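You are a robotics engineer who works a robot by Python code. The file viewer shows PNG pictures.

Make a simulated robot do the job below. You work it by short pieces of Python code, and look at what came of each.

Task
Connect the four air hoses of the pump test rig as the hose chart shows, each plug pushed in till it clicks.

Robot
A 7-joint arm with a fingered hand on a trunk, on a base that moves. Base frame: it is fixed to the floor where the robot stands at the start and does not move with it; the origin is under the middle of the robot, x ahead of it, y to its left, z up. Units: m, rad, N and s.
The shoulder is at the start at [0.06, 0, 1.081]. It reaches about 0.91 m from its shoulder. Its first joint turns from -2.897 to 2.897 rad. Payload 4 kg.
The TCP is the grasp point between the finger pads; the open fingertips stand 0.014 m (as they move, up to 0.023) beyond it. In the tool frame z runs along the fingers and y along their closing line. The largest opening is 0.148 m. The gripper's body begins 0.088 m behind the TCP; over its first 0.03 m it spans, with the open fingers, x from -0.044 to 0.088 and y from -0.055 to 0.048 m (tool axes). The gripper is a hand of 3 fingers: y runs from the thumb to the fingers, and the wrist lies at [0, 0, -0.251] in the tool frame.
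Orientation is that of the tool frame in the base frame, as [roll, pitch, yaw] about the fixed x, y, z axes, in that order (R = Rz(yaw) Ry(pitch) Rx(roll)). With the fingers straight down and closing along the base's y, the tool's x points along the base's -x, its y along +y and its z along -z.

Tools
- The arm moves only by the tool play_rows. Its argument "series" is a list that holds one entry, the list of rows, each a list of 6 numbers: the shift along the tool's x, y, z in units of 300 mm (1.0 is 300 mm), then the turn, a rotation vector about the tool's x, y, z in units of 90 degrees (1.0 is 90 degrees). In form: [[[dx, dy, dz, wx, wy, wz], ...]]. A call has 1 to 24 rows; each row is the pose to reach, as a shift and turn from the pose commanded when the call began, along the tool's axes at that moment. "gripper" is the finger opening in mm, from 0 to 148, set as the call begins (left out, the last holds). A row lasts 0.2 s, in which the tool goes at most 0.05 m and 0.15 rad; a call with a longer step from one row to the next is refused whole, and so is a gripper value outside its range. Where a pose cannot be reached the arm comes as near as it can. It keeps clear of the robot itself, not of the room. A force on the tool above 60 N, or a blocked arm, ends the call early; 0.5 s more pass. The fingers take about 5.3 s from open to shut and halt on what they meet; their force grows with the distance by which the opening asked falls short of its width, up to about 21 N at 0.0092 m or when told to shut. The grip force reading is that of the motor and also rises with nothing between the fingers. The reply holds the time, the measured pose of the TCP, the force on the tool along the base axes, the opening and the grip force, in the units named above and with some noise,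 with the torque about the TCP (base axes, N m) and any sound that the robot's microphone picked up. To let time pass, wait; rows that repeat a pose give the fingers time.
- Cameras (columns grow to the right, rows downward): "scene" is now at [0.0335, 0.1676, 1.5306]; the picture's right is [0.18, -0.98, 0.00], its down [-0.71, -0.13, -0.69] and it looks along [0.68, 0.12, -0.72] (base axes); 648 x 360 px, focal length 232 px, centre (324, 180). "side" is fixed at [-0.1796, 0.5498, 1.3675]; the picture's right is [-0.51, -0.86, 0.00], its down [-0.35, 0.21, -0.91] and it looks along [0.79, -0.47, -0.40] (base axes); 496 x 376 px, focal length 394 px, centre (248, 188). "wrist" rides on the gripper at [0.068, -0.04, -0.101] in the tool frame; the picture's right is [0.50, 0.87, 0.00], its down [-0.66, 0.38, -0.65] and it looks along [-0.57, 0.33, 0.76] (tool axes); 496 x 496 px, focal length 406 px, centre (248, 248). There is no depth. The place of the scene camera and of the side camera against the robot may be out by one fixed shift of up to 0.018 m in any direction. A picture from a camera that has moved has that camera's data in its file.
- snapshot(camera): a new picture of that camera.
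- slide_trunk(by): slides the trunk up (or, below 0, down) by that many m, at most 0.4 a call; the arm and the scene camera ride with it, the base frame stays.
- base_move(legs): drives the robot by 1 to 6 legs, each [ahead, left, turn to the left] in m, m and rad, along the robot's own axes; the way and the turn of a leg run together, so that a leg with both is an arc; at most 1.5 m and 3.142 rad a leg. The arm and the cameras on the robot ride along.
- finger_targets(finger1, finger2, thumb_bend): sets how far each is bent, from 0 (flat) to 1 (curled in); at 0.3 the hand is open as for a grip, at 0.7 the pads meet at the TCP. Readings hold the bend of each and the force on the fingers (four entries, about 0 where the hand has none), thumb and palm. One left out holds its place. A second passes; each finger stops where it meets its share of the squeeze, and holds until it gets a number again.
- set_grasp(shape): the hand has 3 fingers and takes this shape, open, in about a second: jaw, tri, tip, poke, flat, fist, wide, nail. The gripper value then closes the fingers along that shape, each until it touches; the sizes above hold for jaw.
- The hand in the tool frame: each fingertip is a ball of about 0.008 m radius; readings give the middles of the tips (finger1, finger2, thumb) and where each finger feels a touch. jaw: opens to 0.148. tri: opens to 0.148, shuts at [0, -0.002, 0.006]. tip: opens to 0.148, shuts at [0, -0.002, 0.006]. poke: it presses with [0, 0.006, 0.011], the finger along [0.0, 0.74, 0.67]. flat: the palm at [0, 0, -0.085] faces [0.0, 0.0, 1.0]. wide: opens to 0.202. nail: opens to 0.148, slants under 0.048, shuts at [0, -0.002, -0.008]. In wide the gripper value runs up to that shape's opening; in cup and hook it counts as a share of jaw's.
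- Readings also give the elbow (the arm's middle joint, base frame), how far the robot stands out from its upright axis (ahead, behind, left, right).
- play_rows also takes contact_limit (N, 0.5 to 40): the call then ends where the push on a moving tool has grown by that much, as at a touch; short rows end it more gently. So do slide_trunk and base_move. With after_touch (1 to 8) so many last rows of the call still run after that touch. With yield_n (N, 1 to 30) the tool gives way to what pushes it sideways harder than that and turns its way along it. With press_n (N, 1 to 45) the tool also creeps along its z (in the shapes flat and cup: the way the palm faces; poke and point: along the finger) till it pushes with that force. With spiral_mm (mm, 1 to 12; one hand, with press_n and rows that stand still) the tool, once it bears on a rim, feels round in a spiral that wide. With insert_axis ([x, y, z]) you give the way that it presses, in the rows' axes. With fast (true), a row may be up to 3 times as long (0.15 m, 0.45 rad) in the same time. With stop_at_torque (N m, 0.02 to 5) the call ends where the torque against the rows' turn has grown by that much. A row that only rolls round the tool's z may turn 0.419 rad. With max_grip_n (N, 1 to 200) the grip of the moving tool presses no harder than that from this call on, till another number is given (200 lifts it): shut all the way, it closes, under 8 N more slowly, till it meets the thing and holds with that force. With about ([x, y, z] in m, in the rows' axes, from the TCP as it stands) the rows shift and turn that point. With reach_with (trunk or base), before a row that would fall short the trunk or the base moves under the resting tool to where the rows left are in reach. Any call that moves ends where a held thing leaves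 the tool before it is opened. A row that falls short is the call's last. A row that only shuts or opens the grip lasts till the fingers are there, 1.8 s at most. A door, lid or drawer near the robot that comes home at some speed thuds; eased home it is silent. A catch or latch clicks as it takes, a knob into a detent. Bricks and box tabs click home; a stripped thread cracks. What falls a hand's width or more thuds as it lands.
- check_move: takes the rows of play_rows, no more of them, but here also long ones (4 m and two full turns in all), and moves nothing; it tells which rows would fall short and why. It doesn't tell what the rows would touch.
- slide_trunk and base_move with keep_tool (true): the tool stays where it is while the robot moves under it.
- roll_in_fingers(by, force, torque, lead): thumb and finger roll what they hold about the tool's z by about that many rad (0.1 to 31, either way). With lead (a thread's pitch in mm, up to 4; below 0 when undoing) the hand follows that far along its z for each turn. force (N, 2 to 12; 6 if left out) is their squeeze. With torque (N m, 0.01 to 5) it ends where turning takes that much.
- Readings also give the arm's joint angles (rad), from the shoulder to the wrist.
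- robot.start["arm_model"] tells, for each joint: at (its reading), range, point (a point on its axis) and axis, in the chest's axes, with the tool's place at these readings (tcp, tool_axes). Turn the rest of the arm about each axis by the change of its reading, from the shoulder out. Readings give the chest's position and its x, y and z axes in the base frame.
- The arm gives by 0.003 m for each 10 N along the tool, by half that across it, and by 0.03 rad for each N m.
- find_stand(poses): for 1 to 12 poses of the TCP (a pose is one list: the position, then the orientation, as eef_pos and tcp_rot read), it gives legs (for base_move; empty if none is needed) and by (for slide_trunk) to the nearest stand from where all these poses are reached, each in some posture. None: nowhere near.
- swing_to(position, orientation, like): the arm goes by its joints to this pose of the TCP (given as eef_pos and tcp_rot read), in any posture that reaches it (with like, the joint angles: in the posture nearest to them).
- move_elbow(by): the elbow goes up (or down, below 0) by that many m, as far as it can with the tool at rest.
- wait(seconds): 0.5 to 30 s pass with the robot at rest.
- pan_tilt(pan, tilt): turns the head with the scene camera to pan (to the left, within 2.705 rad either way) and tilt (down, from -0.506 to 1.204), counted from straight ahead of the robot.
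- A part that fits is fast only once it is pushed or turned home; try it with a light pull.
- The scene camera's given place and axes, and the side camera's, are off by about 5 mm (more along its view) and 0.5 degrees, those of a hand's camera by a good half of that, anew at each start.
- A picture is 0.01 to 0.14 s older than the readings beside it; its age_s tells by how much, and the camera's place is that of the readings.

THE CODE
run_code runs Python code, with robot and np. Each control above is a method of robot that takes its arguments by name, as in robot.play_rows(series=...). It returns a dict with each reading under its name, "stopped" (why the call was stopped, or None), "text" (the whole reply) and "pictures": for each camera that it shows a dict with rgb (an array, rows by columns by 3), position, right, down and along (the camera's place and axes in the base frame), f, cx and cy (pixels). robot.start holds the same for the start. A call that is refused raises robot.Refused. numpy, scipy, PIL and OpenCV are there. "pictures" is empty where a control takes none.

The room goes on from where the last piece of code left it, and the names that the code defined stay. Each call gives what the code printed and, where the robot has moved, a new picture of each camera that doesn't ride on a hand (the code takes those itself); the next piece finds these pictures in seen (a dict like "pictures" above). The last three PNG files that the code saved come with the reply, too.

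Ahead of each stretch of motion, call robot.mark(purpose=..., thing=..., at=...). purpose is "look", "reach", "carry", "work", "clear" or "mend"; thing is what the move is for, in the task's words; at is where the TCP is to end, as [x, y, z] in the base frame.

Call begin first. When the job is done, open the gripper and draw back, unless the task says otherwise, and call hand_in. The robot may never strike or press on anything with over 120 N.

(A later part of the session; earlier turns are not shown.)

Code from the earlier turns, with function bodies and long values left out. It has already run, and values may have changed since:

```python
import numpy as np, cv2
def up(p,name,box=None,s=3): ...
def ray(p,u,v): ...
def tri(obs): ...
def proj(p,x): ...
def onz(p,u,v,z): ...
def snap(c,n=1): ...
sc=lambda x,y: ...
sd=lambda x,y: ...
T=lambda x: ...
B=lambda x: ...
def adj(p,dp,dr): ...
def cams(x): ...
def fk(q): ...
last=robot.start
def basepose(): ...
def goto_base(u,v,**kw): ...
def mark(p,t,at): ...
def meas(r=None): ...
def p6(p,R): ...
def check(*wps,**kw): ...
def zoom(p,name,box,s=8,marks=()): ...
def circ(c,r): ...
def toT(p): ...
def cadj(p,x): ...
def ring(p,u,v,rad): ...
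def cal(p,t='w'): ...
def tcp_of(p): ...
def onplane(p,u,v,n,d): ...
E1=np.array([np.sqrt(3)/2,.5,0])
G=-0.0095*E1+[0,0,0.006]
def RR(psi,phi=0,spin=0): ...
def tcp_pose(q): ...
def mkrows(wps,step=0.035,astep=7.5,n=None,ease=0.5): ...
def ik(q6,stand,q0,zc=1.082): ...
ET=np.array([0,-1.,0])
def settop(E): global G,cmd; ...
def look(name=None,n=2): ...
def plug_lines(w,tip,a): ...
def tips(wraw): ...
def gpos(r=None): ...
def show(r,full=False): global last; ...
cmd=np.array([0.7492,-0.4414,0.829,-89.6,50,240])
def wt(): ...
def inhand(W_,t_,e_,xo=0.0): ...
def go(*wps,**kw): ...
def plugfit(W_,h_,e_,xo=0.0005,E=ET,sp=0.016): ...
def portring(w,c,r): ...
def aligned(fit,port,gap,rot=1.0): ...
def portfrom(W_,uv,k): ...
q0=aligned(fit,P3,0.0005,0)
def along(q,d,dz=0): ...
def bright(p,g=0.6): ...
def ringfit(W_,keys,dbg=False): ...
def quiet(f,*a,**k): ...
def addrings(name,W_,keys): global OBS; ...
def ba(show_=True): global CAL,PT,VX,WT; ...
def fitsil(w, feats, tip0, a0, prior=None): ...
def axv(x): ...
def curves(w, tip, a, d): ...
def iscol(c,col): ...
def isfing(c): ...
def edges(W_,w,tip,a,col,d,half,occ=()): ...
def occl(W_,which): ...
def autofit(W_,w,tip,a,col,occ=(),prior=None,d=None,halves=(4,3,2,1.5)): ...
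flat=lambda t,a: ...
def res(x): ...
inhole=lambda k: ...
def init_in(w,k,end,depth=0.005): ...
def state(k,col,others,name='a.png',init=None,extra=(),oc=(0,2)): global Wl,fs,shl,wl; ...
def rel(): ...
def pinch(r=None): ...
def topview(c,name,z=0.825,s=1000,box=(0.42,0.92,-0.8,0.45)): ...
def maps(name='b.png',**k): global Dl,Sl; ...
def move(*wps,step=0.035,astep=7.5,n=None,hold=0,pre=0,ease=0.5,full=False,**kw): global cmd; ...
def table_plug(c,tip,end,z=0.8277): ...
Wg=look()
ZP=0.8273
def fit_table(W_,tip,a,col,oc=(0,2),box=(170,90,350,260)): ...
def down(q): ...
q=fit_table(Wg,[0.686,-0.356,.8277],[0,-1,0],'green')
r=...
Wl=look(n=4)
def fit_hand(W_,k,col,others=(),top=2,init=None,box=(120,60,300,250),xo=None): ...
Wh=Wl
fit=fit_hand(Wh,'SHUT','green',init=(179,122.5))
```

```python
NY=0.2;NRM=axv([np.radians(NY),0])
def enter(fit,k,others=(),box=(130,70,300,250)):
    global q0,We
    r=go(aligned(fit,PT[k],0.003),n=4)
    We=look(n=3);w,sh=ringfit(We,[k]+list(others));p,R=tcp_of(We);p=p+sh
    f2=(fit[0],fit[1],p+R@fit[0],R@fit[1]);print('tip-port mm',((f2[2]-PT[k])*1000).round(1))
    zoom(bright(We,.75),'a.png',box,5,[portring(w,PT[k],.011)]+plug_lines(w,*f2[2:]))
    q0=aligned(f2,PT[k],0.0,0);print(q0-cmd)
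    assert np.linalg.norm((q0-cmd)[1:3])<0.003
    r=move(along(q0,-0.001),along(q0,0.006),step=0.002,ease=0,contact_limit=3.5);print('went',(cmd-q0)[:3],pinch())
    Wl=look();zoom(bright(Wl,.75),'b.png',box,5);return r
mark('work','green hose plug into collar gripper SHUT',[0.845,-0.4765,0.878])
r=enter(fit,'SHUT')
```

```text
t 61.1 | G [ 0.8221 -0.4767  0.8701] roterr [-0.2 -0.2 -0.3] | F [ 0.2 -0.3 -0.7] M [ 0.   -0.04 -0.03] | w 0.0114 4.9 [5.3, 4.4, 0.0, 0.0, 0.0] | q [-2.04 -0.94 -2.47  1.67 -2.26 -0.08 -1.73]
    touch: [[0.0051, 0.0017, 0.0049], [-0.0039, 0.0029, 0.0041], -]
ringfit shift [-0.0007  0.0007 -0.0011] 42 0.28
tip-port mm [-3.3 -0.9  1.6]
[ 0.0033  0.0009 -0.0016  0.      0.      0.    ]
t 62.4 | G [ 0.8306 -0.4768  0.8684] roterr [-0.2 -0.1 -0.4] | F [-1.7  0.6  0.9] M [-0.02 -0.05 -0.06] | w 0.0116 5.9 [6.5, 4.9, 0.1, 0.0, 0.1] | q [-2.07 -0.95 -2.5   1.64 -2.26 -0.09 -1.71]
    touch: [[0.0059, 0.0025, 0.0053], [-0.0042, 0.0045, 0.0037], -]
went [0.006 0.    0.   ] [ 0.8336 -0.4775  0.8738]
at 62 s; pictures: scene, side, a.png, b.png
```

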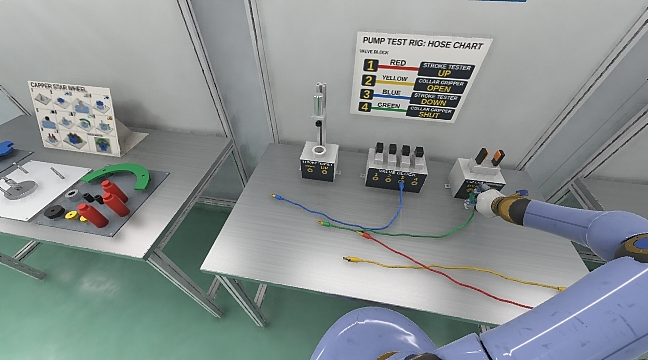

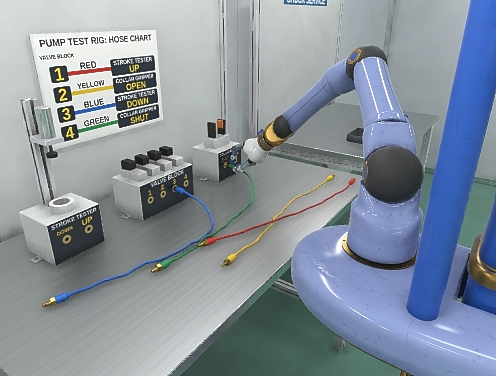

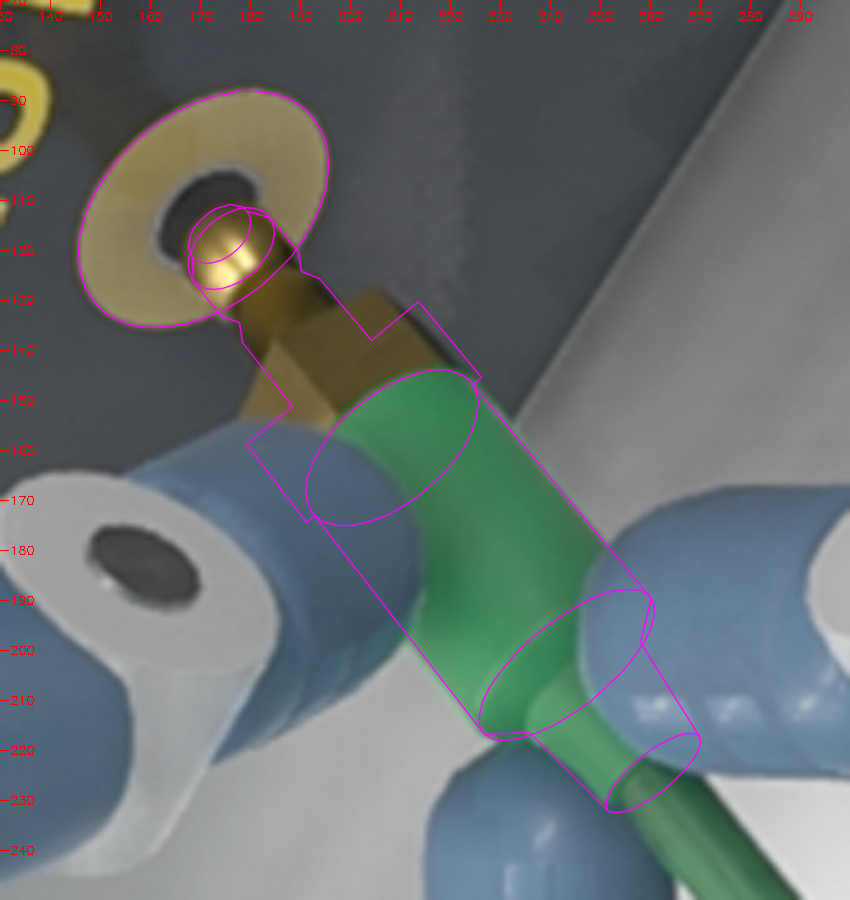

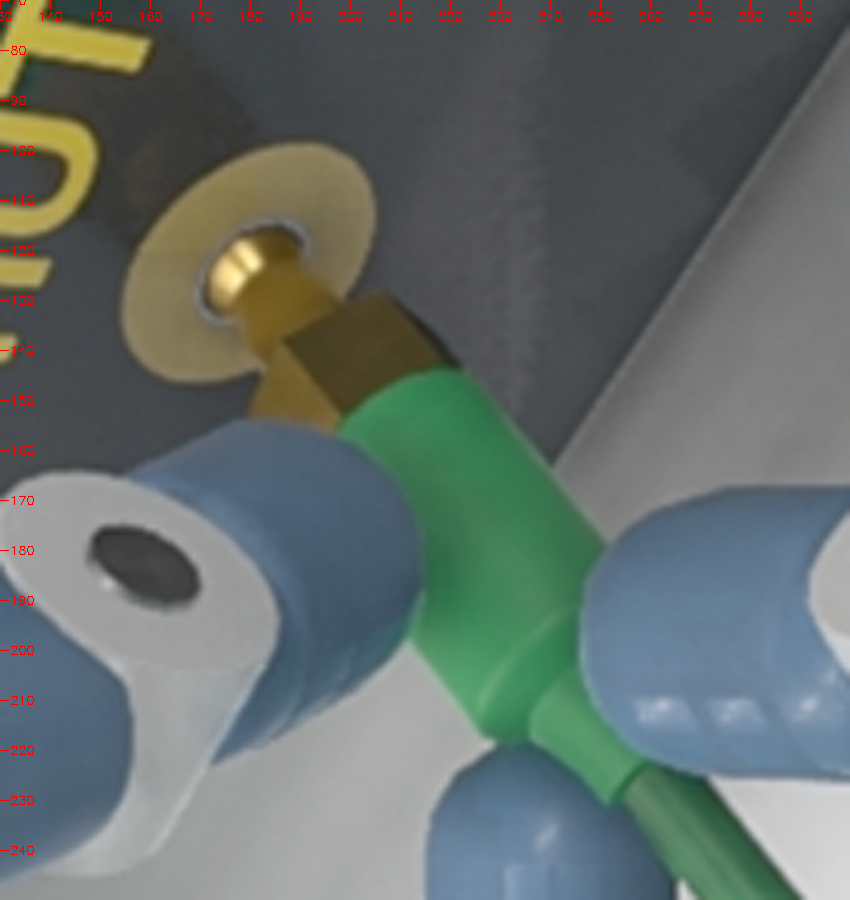

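```python
r=move(along(q0,0.023),step=0.0015,ease=0,hold=1,contact_limit=12);print('went',(cmd-q0)[:3],pinch(),r['fingertips'])
Wl=look();zoom(bright(Wl,.75),'b.png',(130,70,300,250),5)
```

```text
t 65.3 | G [ 0.8398 -0.4762  0.8703] roterr [-0.2 -0.1 -0.4] | F [-6.8 -0.1  0.5] M [-0.    0.04  0.01] | w 0.0136 7.4 [8.1, 6.1, 0.1, 0.1, 0.0] | q [-2.12 -0.95 -2.54  1.6  -2.25 -0.11 -1.69]
   STOP stopped in row 12: the force on the tool changed by as much as was asked; the commanded pose now lies on the row's line, as far along as the tool got
    touch: [[0.0057, 0.0038, 0.0058], [-0.0052, 0.0051, 0.0051], -]
went [0.0136 0.     0.    ] [ 0.8429 -0.4763  0.8743] [[0.0103, 0.005, 0.0031], [-0.0102, 0.0053, 0.0027], [0.0001, -0.0209, 0.0062]]
at 65 s; pictures: scene, side, b.png
```

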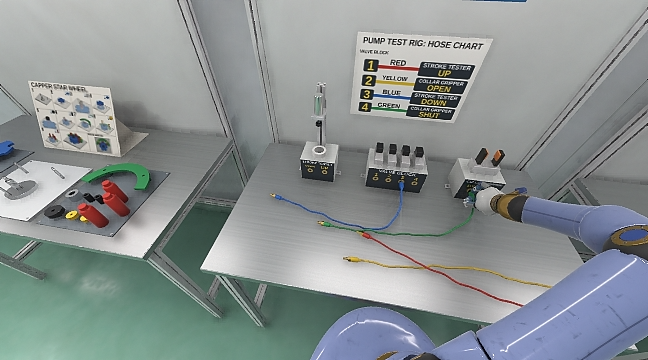

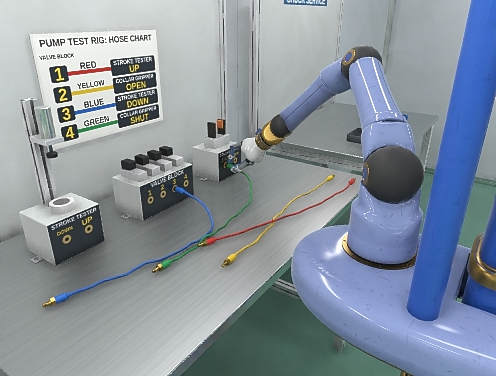

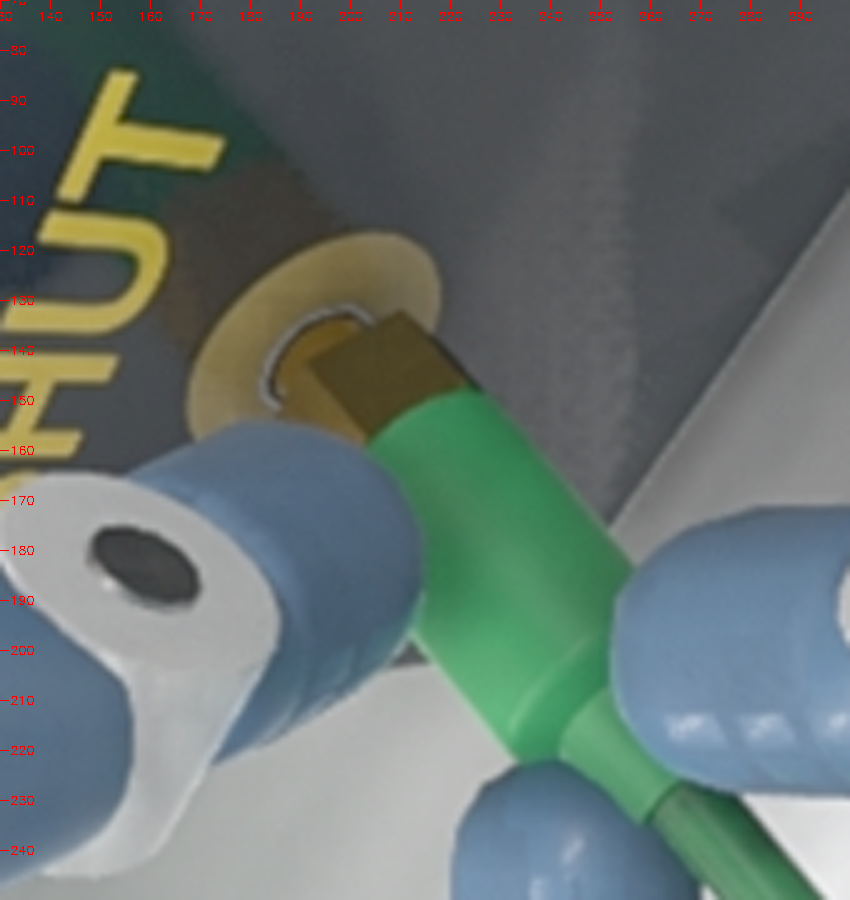

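```python
r=move(along(cmd,0.012),step=0.002,ease=0,hold=1,contact_limit=16);print('went',(cmd-q0)[:3],pinch(),r['fingertips'])
Wl=look();zoom(bright(Wl,.75),'b.png',(130,70,300,250),5)
```

```text
t 67.1 | G [ 0.8424 -0.4763  0.8701] roterr [-0.2  0.  -0.3] | F [-9.9 -0.7  1.2] M [ 0.01  0.06 -0.02] | w 0.0146 7.9 [9.4, 7.1, 0.0, 0.1, 0.1] | q [-2.13 -0.95 -2.55  1.59 -2.27 -0.12 -1.66]
   STOP stopped in row 6: the force on the tool changed by as much as was asked; the commanded pose now lies on the row's line, as far along as the tool got
    touch: [[0.0057, 0.0037, 0.0063], [-0.0056, 0.0062, 0.0067], -]
went [0.0161 0.0001 0.    ] [ 0.8458 -0.4763  0.873 ] [[0.0104, 0.0059, 0.0025], [-0.0098, 0.0058, 0.0027], [0.0001, -0.0209, 0.0062]]
at 67 s; pictures: scene, side, b.png
```

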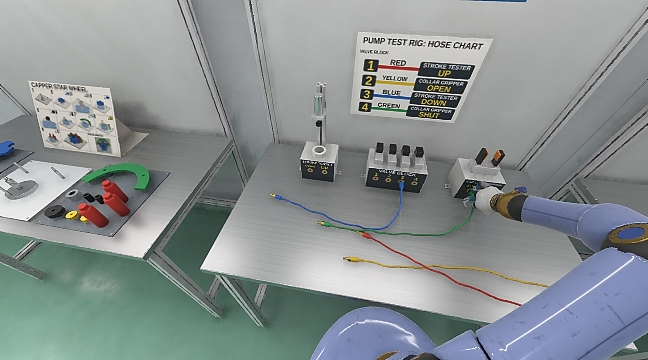

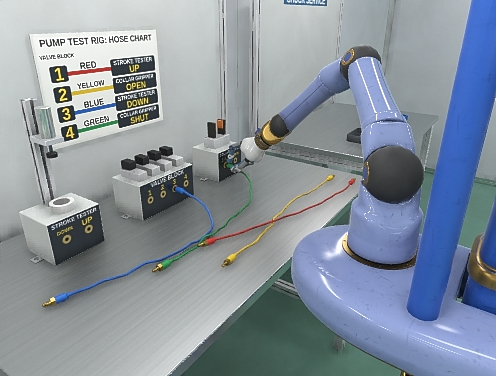

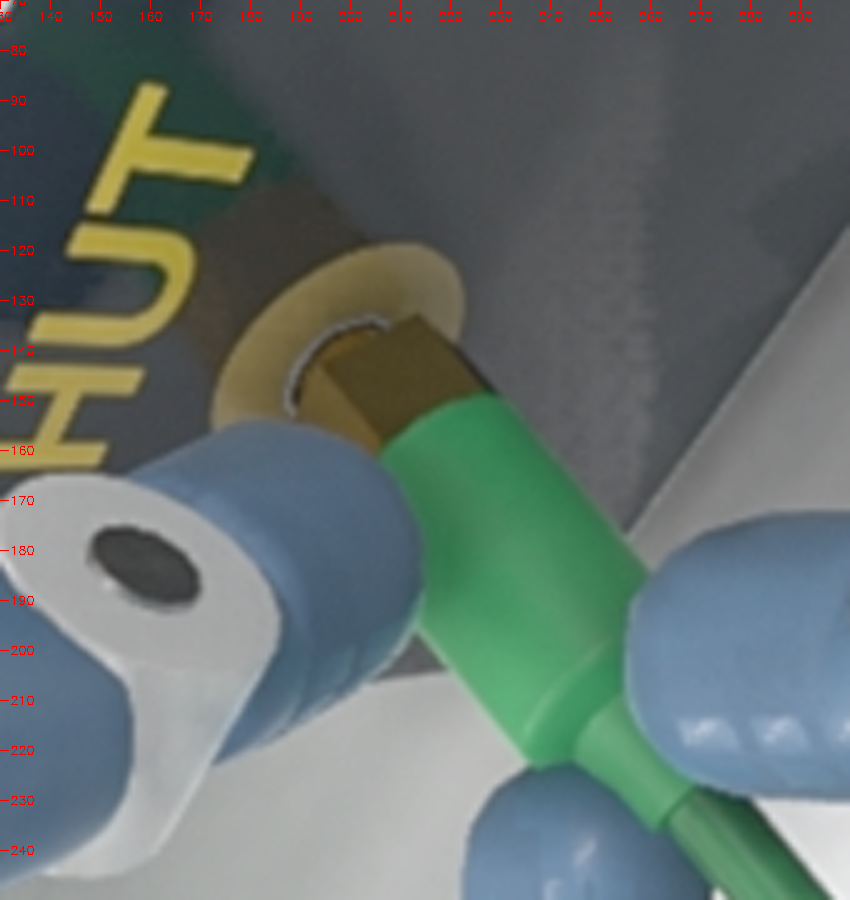

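```python
def fit_in(k,col,others=(),top=2,depth=0.012,W_=None,box=(150,100,300,250),name='a.png'):
    W_=W_ or look(n=4);w,sh=quiet(ringfit,W_,[k]+list(others));p,R=tcp_of(W_);p=p+sh
    E={2:ET,0:E1}[top];n=np.cross(E,[0,0,-1.]);side=[i for i in range(3) if i!=top]
    ft=np.array(W_['r']['fingertips'])[side].mean(0);tc=np.mean([W_['r']['touch'][i] for i in side],0);xo=((ft+tc)/2)@n
    c=p+R@(tc-0.002*E);a0=PT[k]-c;a0/=np.linalg.norm(a0)
    f=autofit(W_,w,PT[k]+a0*depth,a0,col,occl(W_,[0,2])+[(proj(w,PT[k]+NRM*.008),26)],lambda t,a:np.r_[((R.T@(t-a*.053-p))@n-xo)/.0003,(t-a*depth/2-PT[k])[1:]/.0005],halves=(7,6,5,4,3,2))
    zoom(bright(W_,.75),name,box,6,[portring(w,PT[k],.011)]+plug_lines(w,*f[:2])+list(f[2].values()))
    t,a=R.T@(f[0]-p),R.T@f[1];print('tip-port mm',((f[0]-PT[k])*1000).round(1),'pinch s',((t-tc)@a*1000).round(1),'above',((tc-t)@np.cross(n,a)*1000).round(1),'centres above',((ft-t)@np.cross(n,a)*1000).round(1),'sh',sh)
    return f
f=fit_in('SHUT','green',['OPEN'])
up(look(),'b.png',None,2);zoom(snap('side',6),'c.png',(210,135,270,185),16)
```

```text
tip [ 0.894  -0.4769  0.8738] yaw,pitch [0.1 1.4] n 27 rms px 0.37 sd [0.2 0.3 0.5] [0.5 0.7]
tip-port mm [11.8 -0.5  1.1] pinch s 50.0 above 0.7 centres above 2.8 sh [-0.0006 -0.001   0.002 ]
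at 67 s; pictures: a.png, b.png, c.png
```

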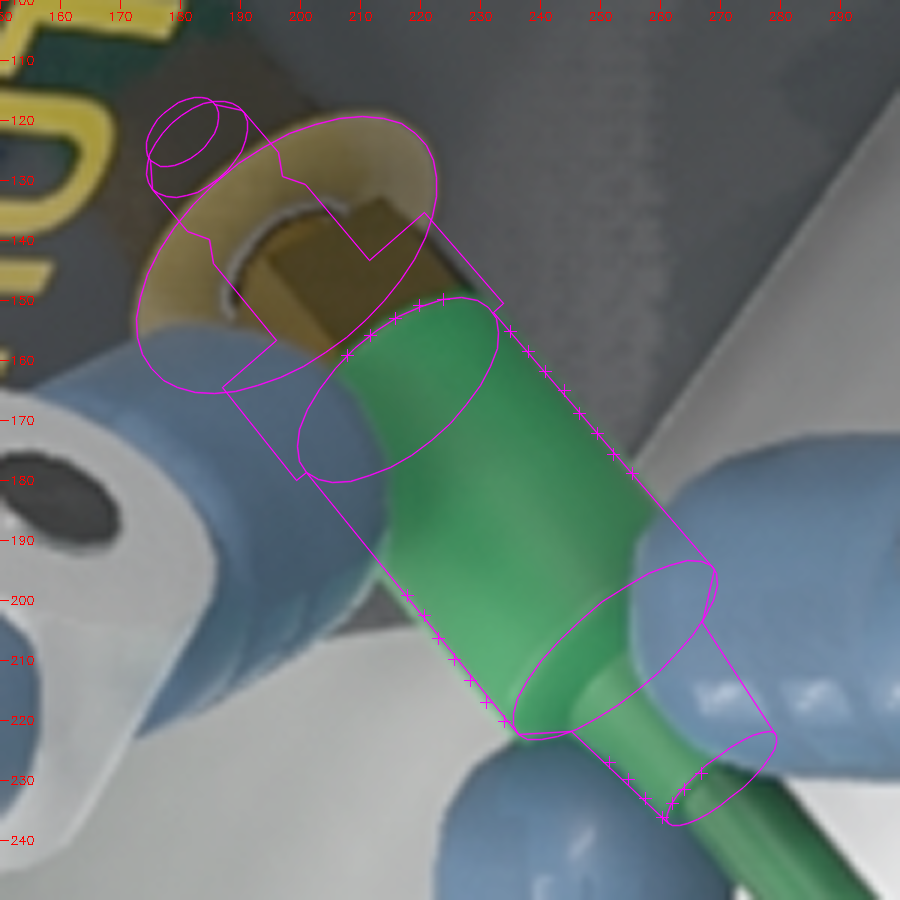

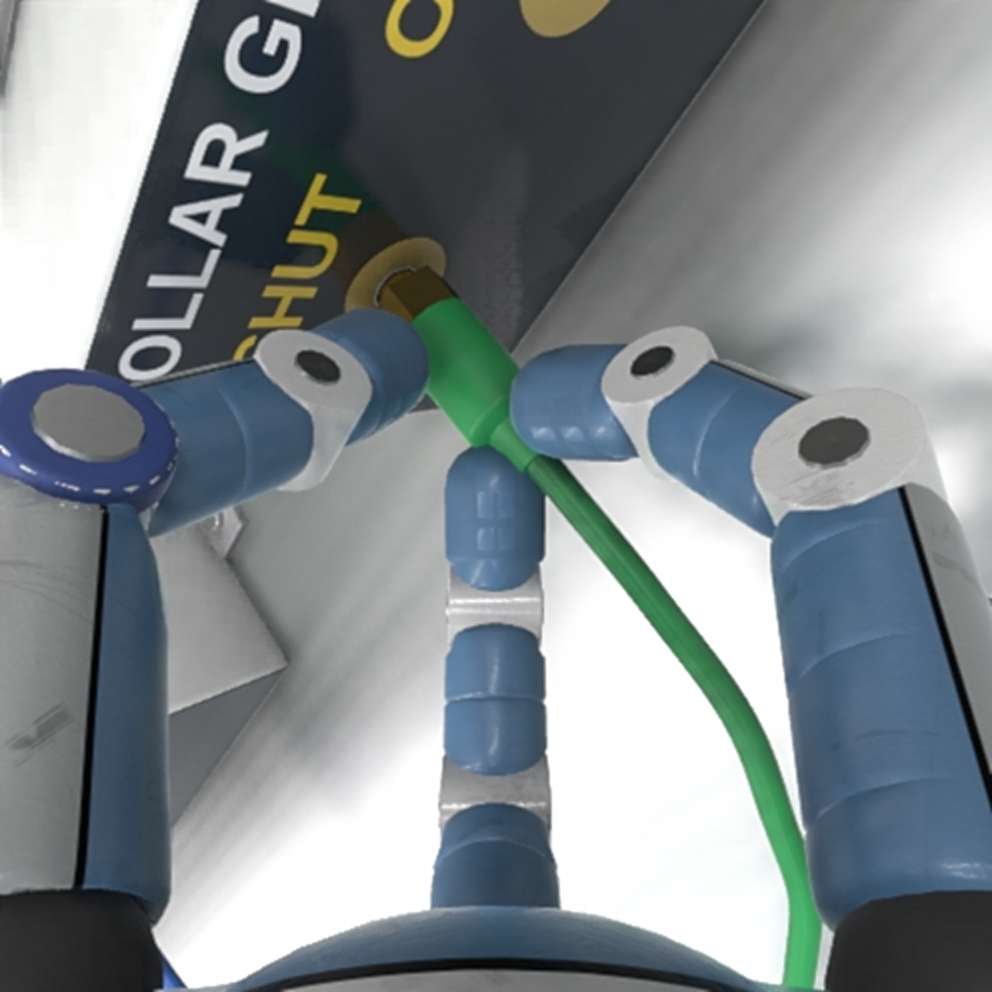

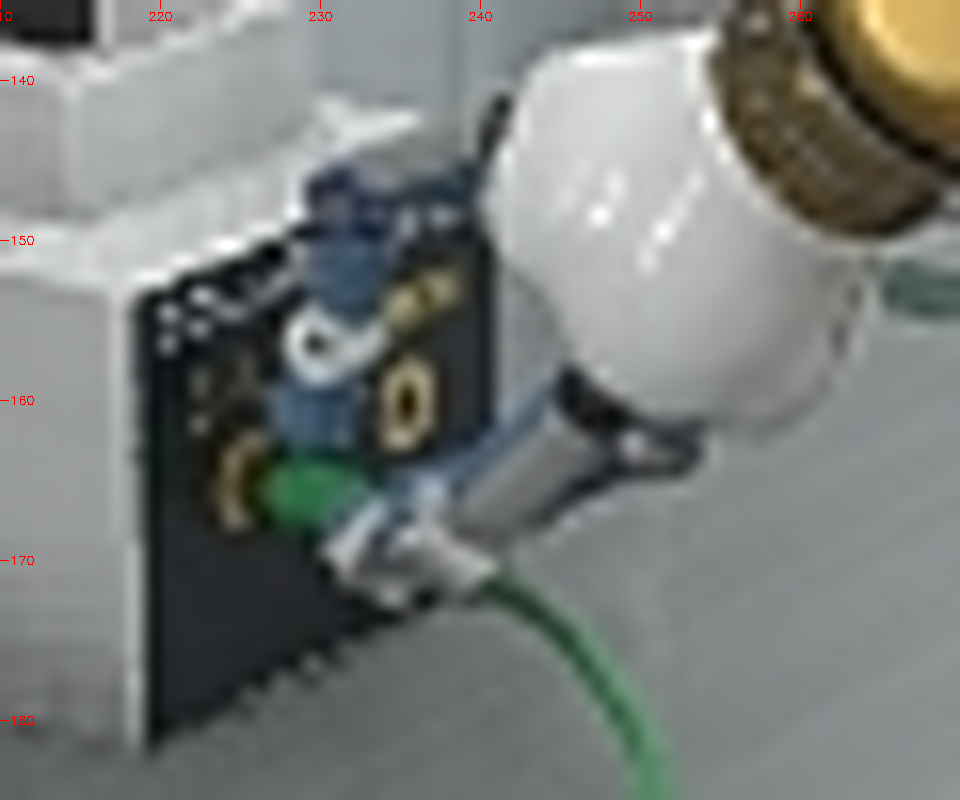

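```python
r=move(along(cmd,0.0055,0.0018),n=3,ease=0,hold=2);print('went',(cmd-q0)[:3],T(r['mean force']),pinch(),r['fingertips'])
f=fit_in('SHUT','green',['OPEN'],depth=0.014)
```

```text
t 68.2 | G [ 0.8469 -0.4765  0.8723] roterr [-0.2  0.  -0.2] | F [-12.   -1.2  -0.3] M [-0.02  0.07 -0.04] | w 0.0155 9.3 [10.9, 7.7, 0.0, 0.1, 0.0] | q [-2.15 -0.94 -2.57  1.57 -2.27 -0.13 -1.65]
    mean force: [-9.62, -5.44, 0.32]
    touch: [[0.0063, 0.0042, 0.0063], [-0.0064, 0.0058, 0.0067], -]
    heard: snap
went [0.0216 0.0001 0.0018] [-11.0118  -0.9372   0.32  ] [ 0.8504 -0.4763  0.8752] [[0.0099, 0.0069, 0.0027], [-0.0096, 0.0082, 0.0034], [0.0001, -0.0209, 0.0062]]
tip [ 0.8976 -0.4772  0.8743] yaw,pitch [-0.1  1.1] n 28 rms px 0.47 sd [0.2 0.4 0.5] [0.5 0.7]
tip-port mm [15.3 -0.7  1.6] pinch s 49.5 above 1.5 centres above 2.1 sh [-0.0016 -0.0002  0.0015]
at 68 s; pictures: scene, side, a.png
```

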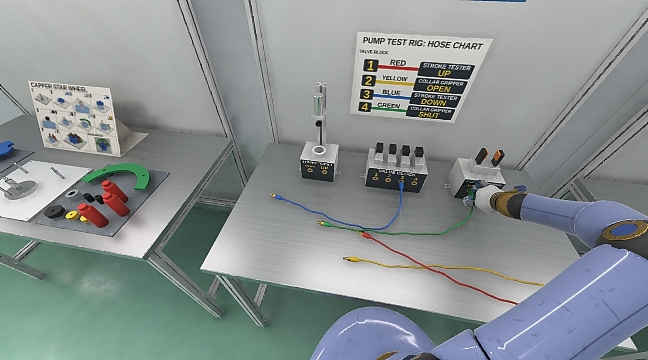

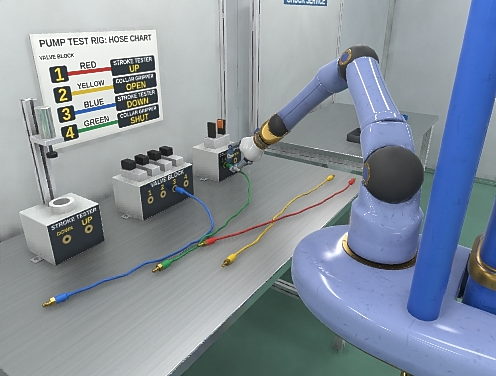

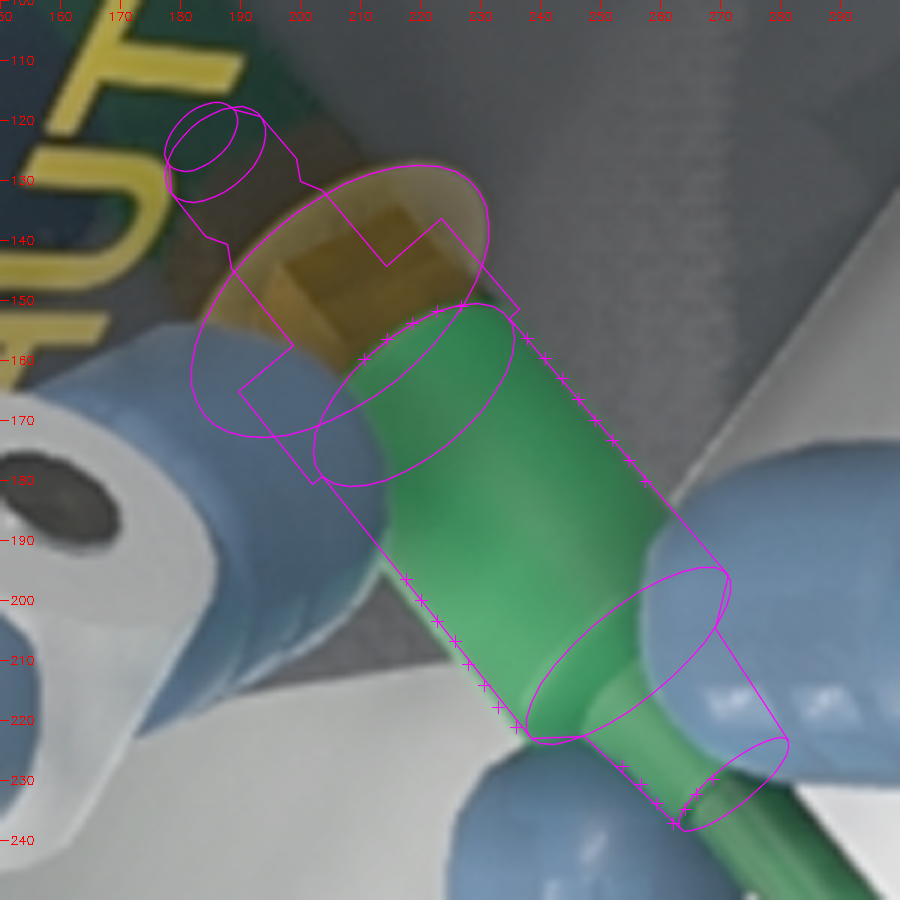

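```python
r=move(along(cmd,-0.0115,-0.0025),n=4,ease=0,hold=2);print(T(r['mean force']),pinch())
f=fit_in('SHUT','green',['OPEN'],depth=0.015)
maps(s=2500,box=(0.58,0.78,-0.2,0.3))
```

```text
t 69.5 | G [ 0.8411 -0.4745  0.8688] roterr [-0.3 -0.2 -0.1] | F [ 4.  -1.5  1.1] M [-0.01 -0.02  0.  ] | w 0.0112 3.7 [4.1, 3.6, 0.1, 0.0, 0.0] | q [-2.11 -0.96 -2.52  1.6  -2.27 -0.1  -1.68]
    mean force: [4.47, 0.94, 0.55]
    touch: [[0.0056, 0.0027, 0.0049], [-0.0041, 0.0042, 0.0044], -]
[ 4.4552 -1.0079  0.55  ] [ 0.8442 -0.4751  0.8741]
tip [ 0.8976 -0.4773  0.8744] yaw,pitch [-0.7  1.3] n 27 rms px 0.52 sd [0.3 0.3 0.5] [0.5 0.7]
tip-port mm [15.4 -0.8  1.6] pinch s 54.4 above 1.1 centres above 2.9 sh [-0.0009 -0.0003  0.0012]
at 70 s; pictures: scene, side, a.png, b.png
```

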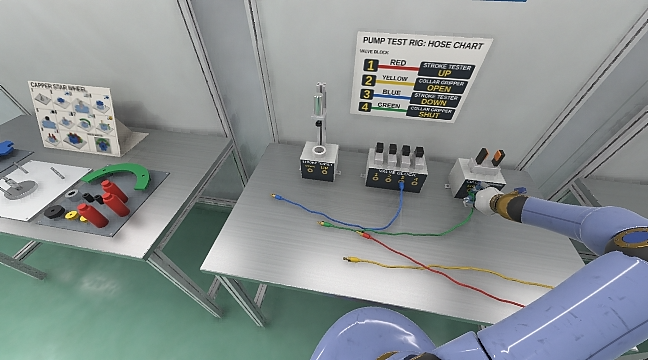

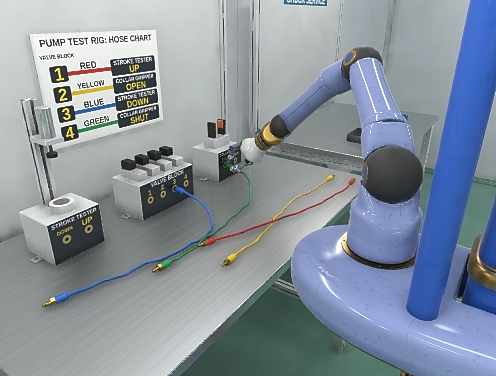

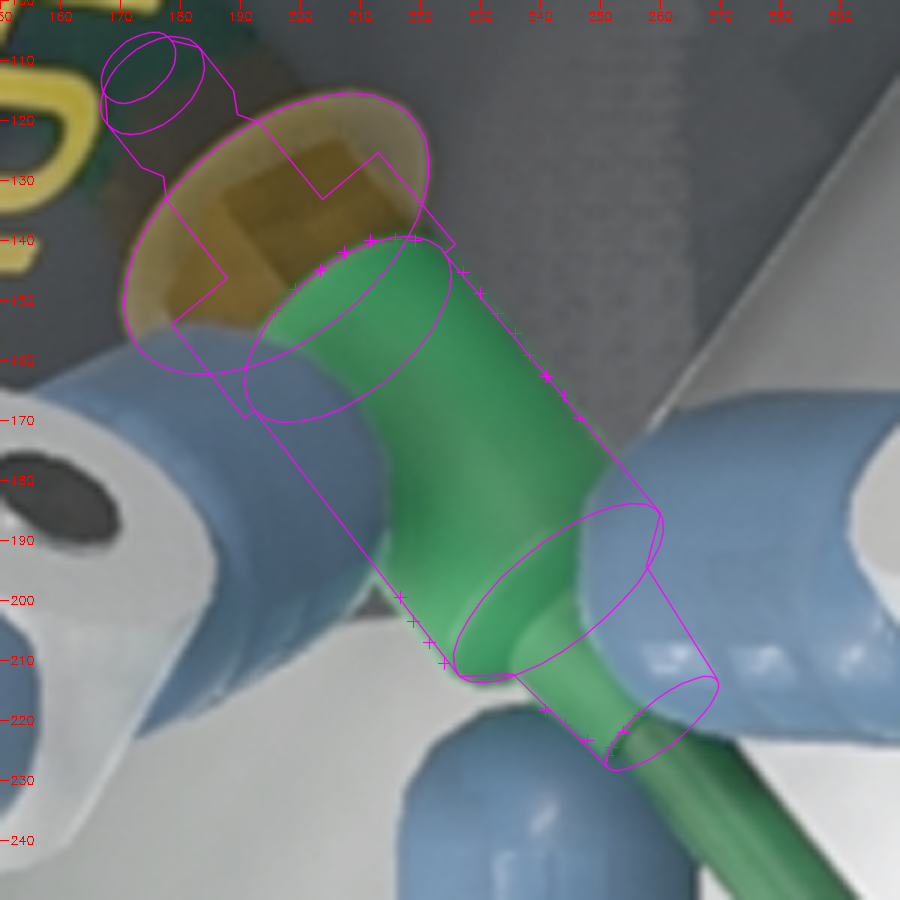

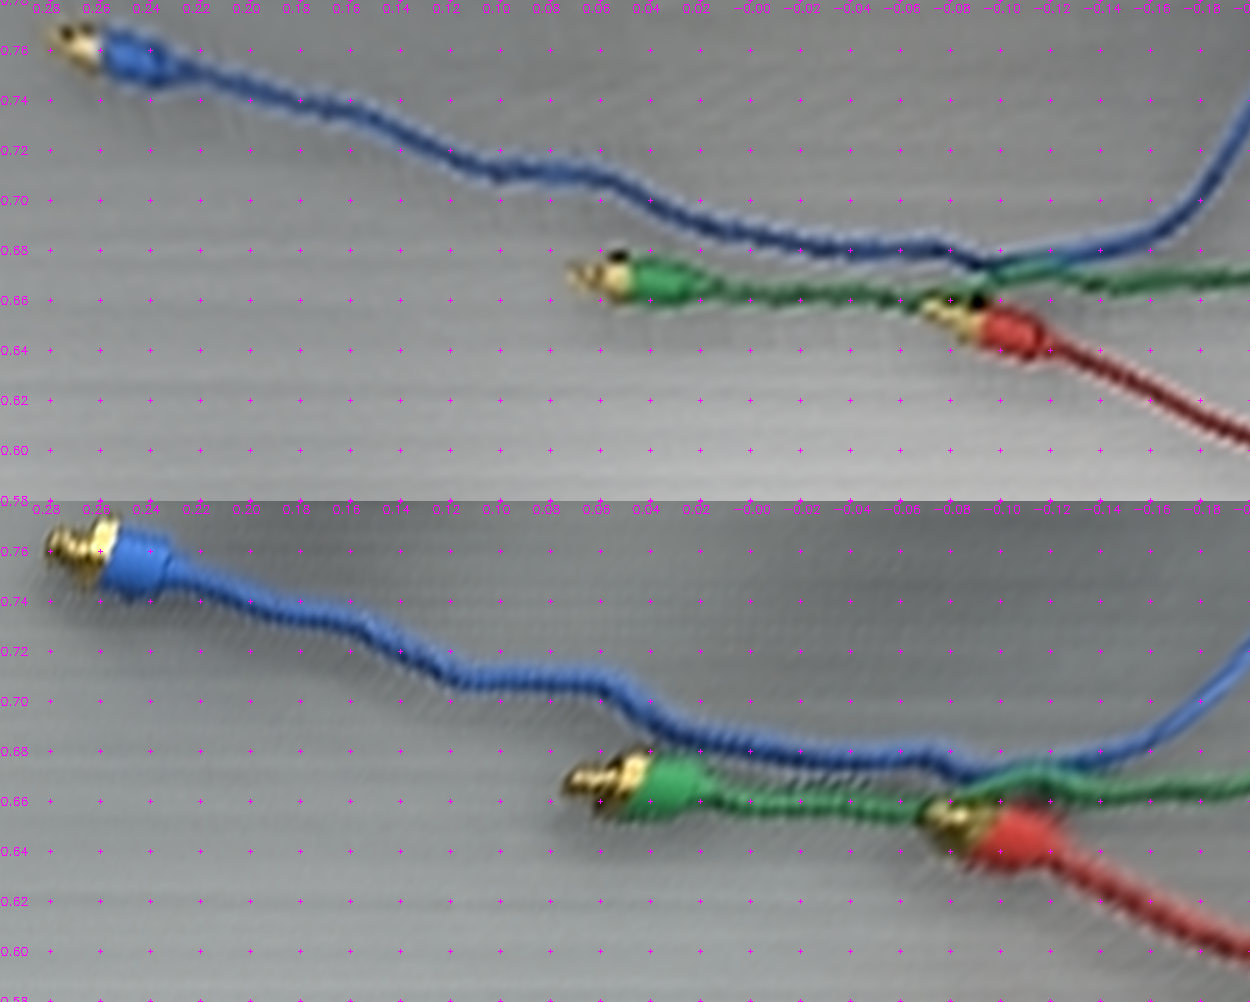

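```python
mark('clear','green hose plug',[0.79,-0.44,0.93])
r=go(cmd+[-0.012,0,0.025,0,0,0],[0.785,-0.43,0.925,10,44,215],step=0.02,pre=2,gripper=24,ease=0.2)
settop(E1)
mark('reach','green hose plug',[0.665,0.017,0.838])
r=go([0.70,-0.2,0.93,45,35,110],[0.665,-0.02,0.885,80,48,10],[0.665,0.013,0.853,85,50,0],gripper=14)
Wg=look();zoom(Wg,'a.png',(146,90,326,260),6,plug_lines(cal(Wg),np.array([0.670,0.072,.8277]),axv([np.radians(85),0])));print(last['fingertips']);up(Wg,'b.png',None,2)
```

```text
t 71.4 | G [ 0.7869 -0.4298  0.9249] roterr [-0.2 -0.1 -0.4] | F [ 0.8 -0.5  0.1] M [ 0.01  0.04 -0.01] | w 0.0243 0.0 [0.0, 0.0, 0.0, 0.1, 0.1] | q [-2.07 -0.7  -2.56  1.8  -2.34 -0.27 -1.17]
t 76.7 | G [0.6683 0.0129 0.8485] roterr [-0.3 -0.2 -0. ] | F [-0.6 -0.1  0.5] M [-0.03 -0.01 -0.02] | w 0.0143 0.0 [0.1, 0.1, 0.0, 0.0, 0.0] | q [-2.57 -0.91 -2.4   2.01 -2.39 -0.46  1.95]
[[0.0131, 0.0073, 0.0063], [-0.0133, 0.0074, 0.0061], [-0.0006, -0.0155, 0.0061]]
at 77 s; pictures: scene, side, a.png, b.png
```

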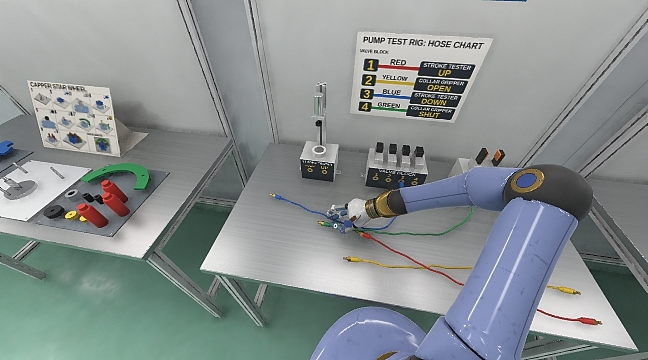

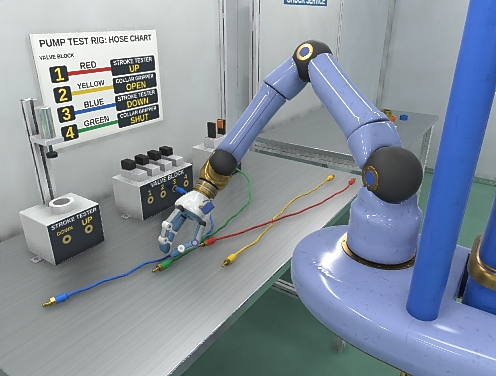

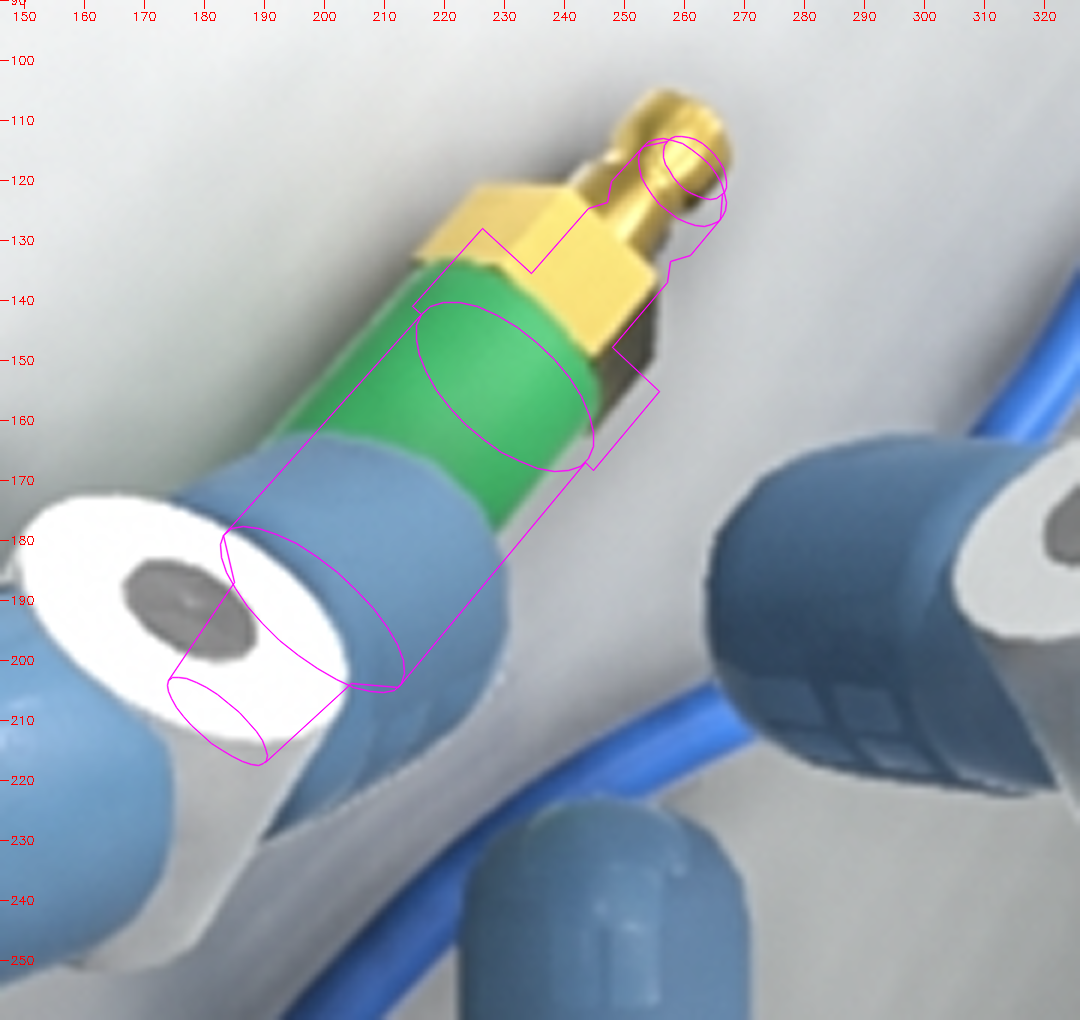

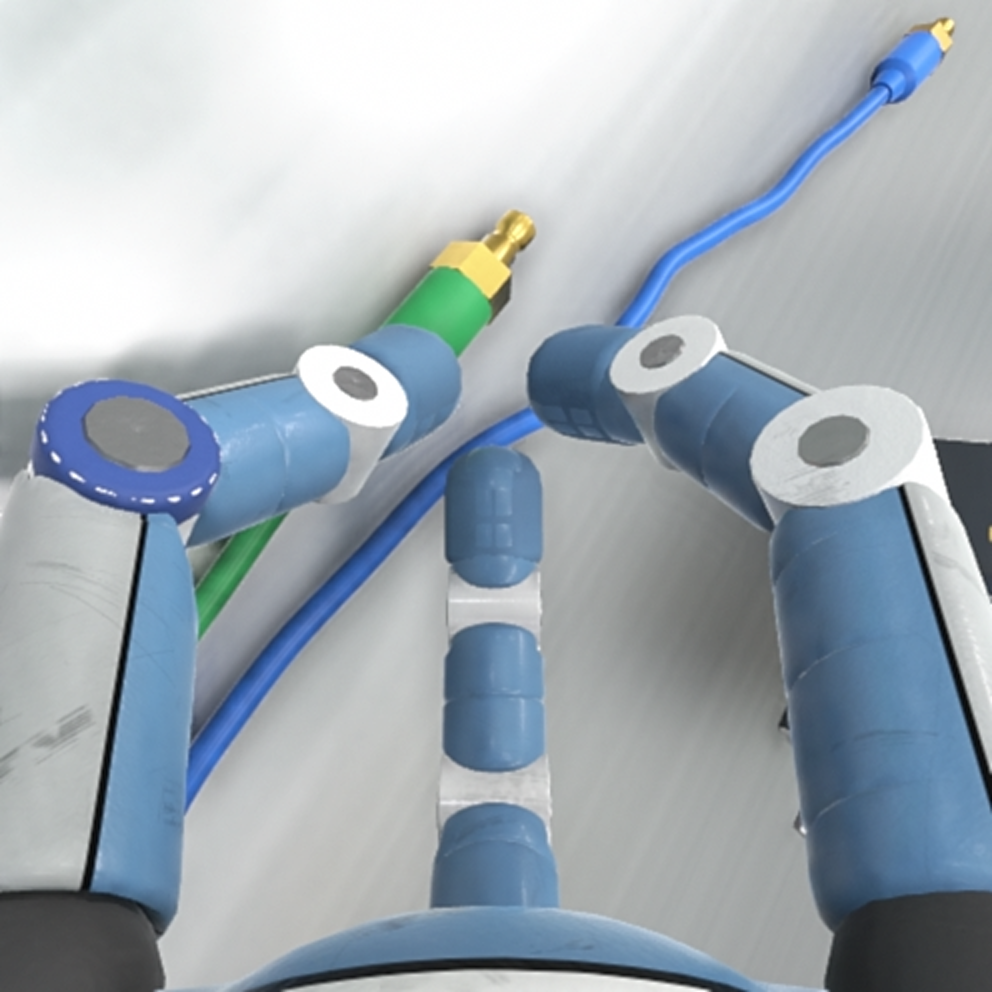

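```python
def resync(W_):
    p,R=tcp_of(W_);g=(p+R@G+gpos(W_['r']))/2;print('resync',g-cmd[:3]);cmd[:3]=g+[0,0,0.0005]
resync(Wg)
h=onz(cal(Wg),258,114.5,ZP);a=axv([np.radians(85),0])
q=fit_table(Wg,h+a*.004,a,'green',box=(146,90,326,260))
print([onz(cal(Wg),*x,0.823)[:2] for x in [(315,160),(267,209),(240,221),(218,239),(150,315),(100,385)]],[onz(cal(Wg),*x,0.824)[:2] for x in [(132,265),(102,305)]])
bl=table_plug(cal(Wg),(474,12),(440,46))
```

```text
resync [ 0.0036  0.001  -0.004 ]
tip [0.6679 0.0732 0.8273] yaw,pitch [85.4  0. ] n 41 rms px 0.49 sd [0.1 0.1 0.1] [0.2 0.1]
grasp [ 0.6635  0.0186  0.8276 85.3877 50.      0.    ]
[array([0.7123, 0.0883]), array([0.7033, 0.048 ]), array([0.694 , 0.0335]), array([0.6896, 0.02  ]), array([ 0.683 , -0.0219]), array([ 0.6823, -0.0521])] [array([ 0.6637, -0.0112]), array([ 0.6636, -0.0285])]
plug [0.7623 0.284  0.8277] [0.7481 0.2261 0.8277] 0.0596 76.1
at 77 s; pictures: a.png
```

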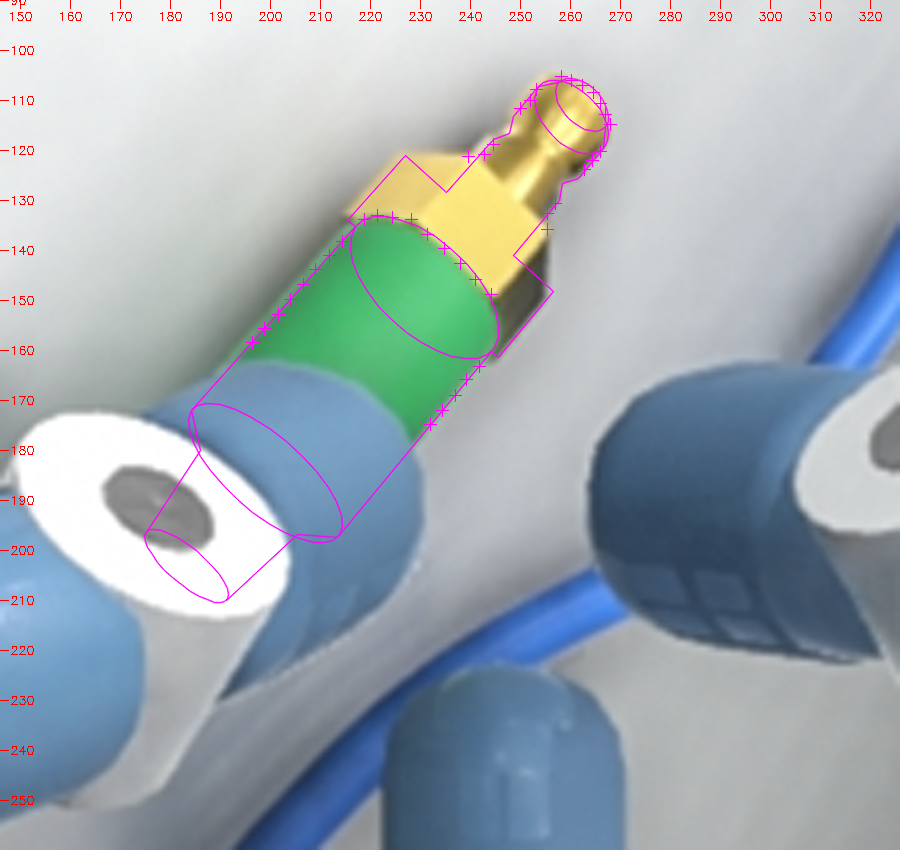

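```python
q[4]=47
r=down(q);print(r['fingertips'])
r=show(robot.finger_targets(finger1=0.63,finger2=0.85,thumb_bend=0.85));print(r['fingertips'],r['bend'])
Wl=look();zoom(Wl,'b.png',(140,90,356,280),5)
```

```text
t 78.9 | G [0.6628 0.0174 0.8281] roterr [-0.5 -0.4  0. ] | F [ 0.9 -0.1  3.5] M [-0.07 -0.04  0.07] | w 0.0143 0.0 [0.0, 0.0, 0.1, 0.1, 1.4] | q [-2.62 -0.92 -2.44  2.01 -2.4  -0.4   1.94]
   STOP stopped in row 7: the force on the tool changed by as much as was asked; the commanded pose now lies on the row's line, as far along as the tool got
    touch: [-, -, [-0.005, -0.0166, 0.015]]
[[0.0131, 0.0073, 0.0063], [-0.0131, 0.0075, 0.0058], [0.0005, -0.0146, 0.0048]]
t 80.0 | G [0.6626 0.0174 0.8276] roterr [-0.4 -0.2  0.2] | F [-0.2 -0.1 -0.1] M [-0.01  0.02  0.01] | w 0.0109 9.1 [0.0, 9.4, 0.0, 0.0, 8.1] | q [-2.62 -0.93 -2.44  2.01 -2.4  -0.4   1.94]
    mean force: [0.2, 0.12, 1.3]
    touch: [-, [-0.0049, 0.0022, 0.0083], [-0.0021, -0.0043, 0.0065]]
[[0.0179, 0.0106, 0.0056], [-0.0046, 0.0078, 0.0019], [-0.0006, -0.0081, 0.0043]] [0.63, 0.71, 0.68]
at 80 s; pictures: scene, side, b.png
```

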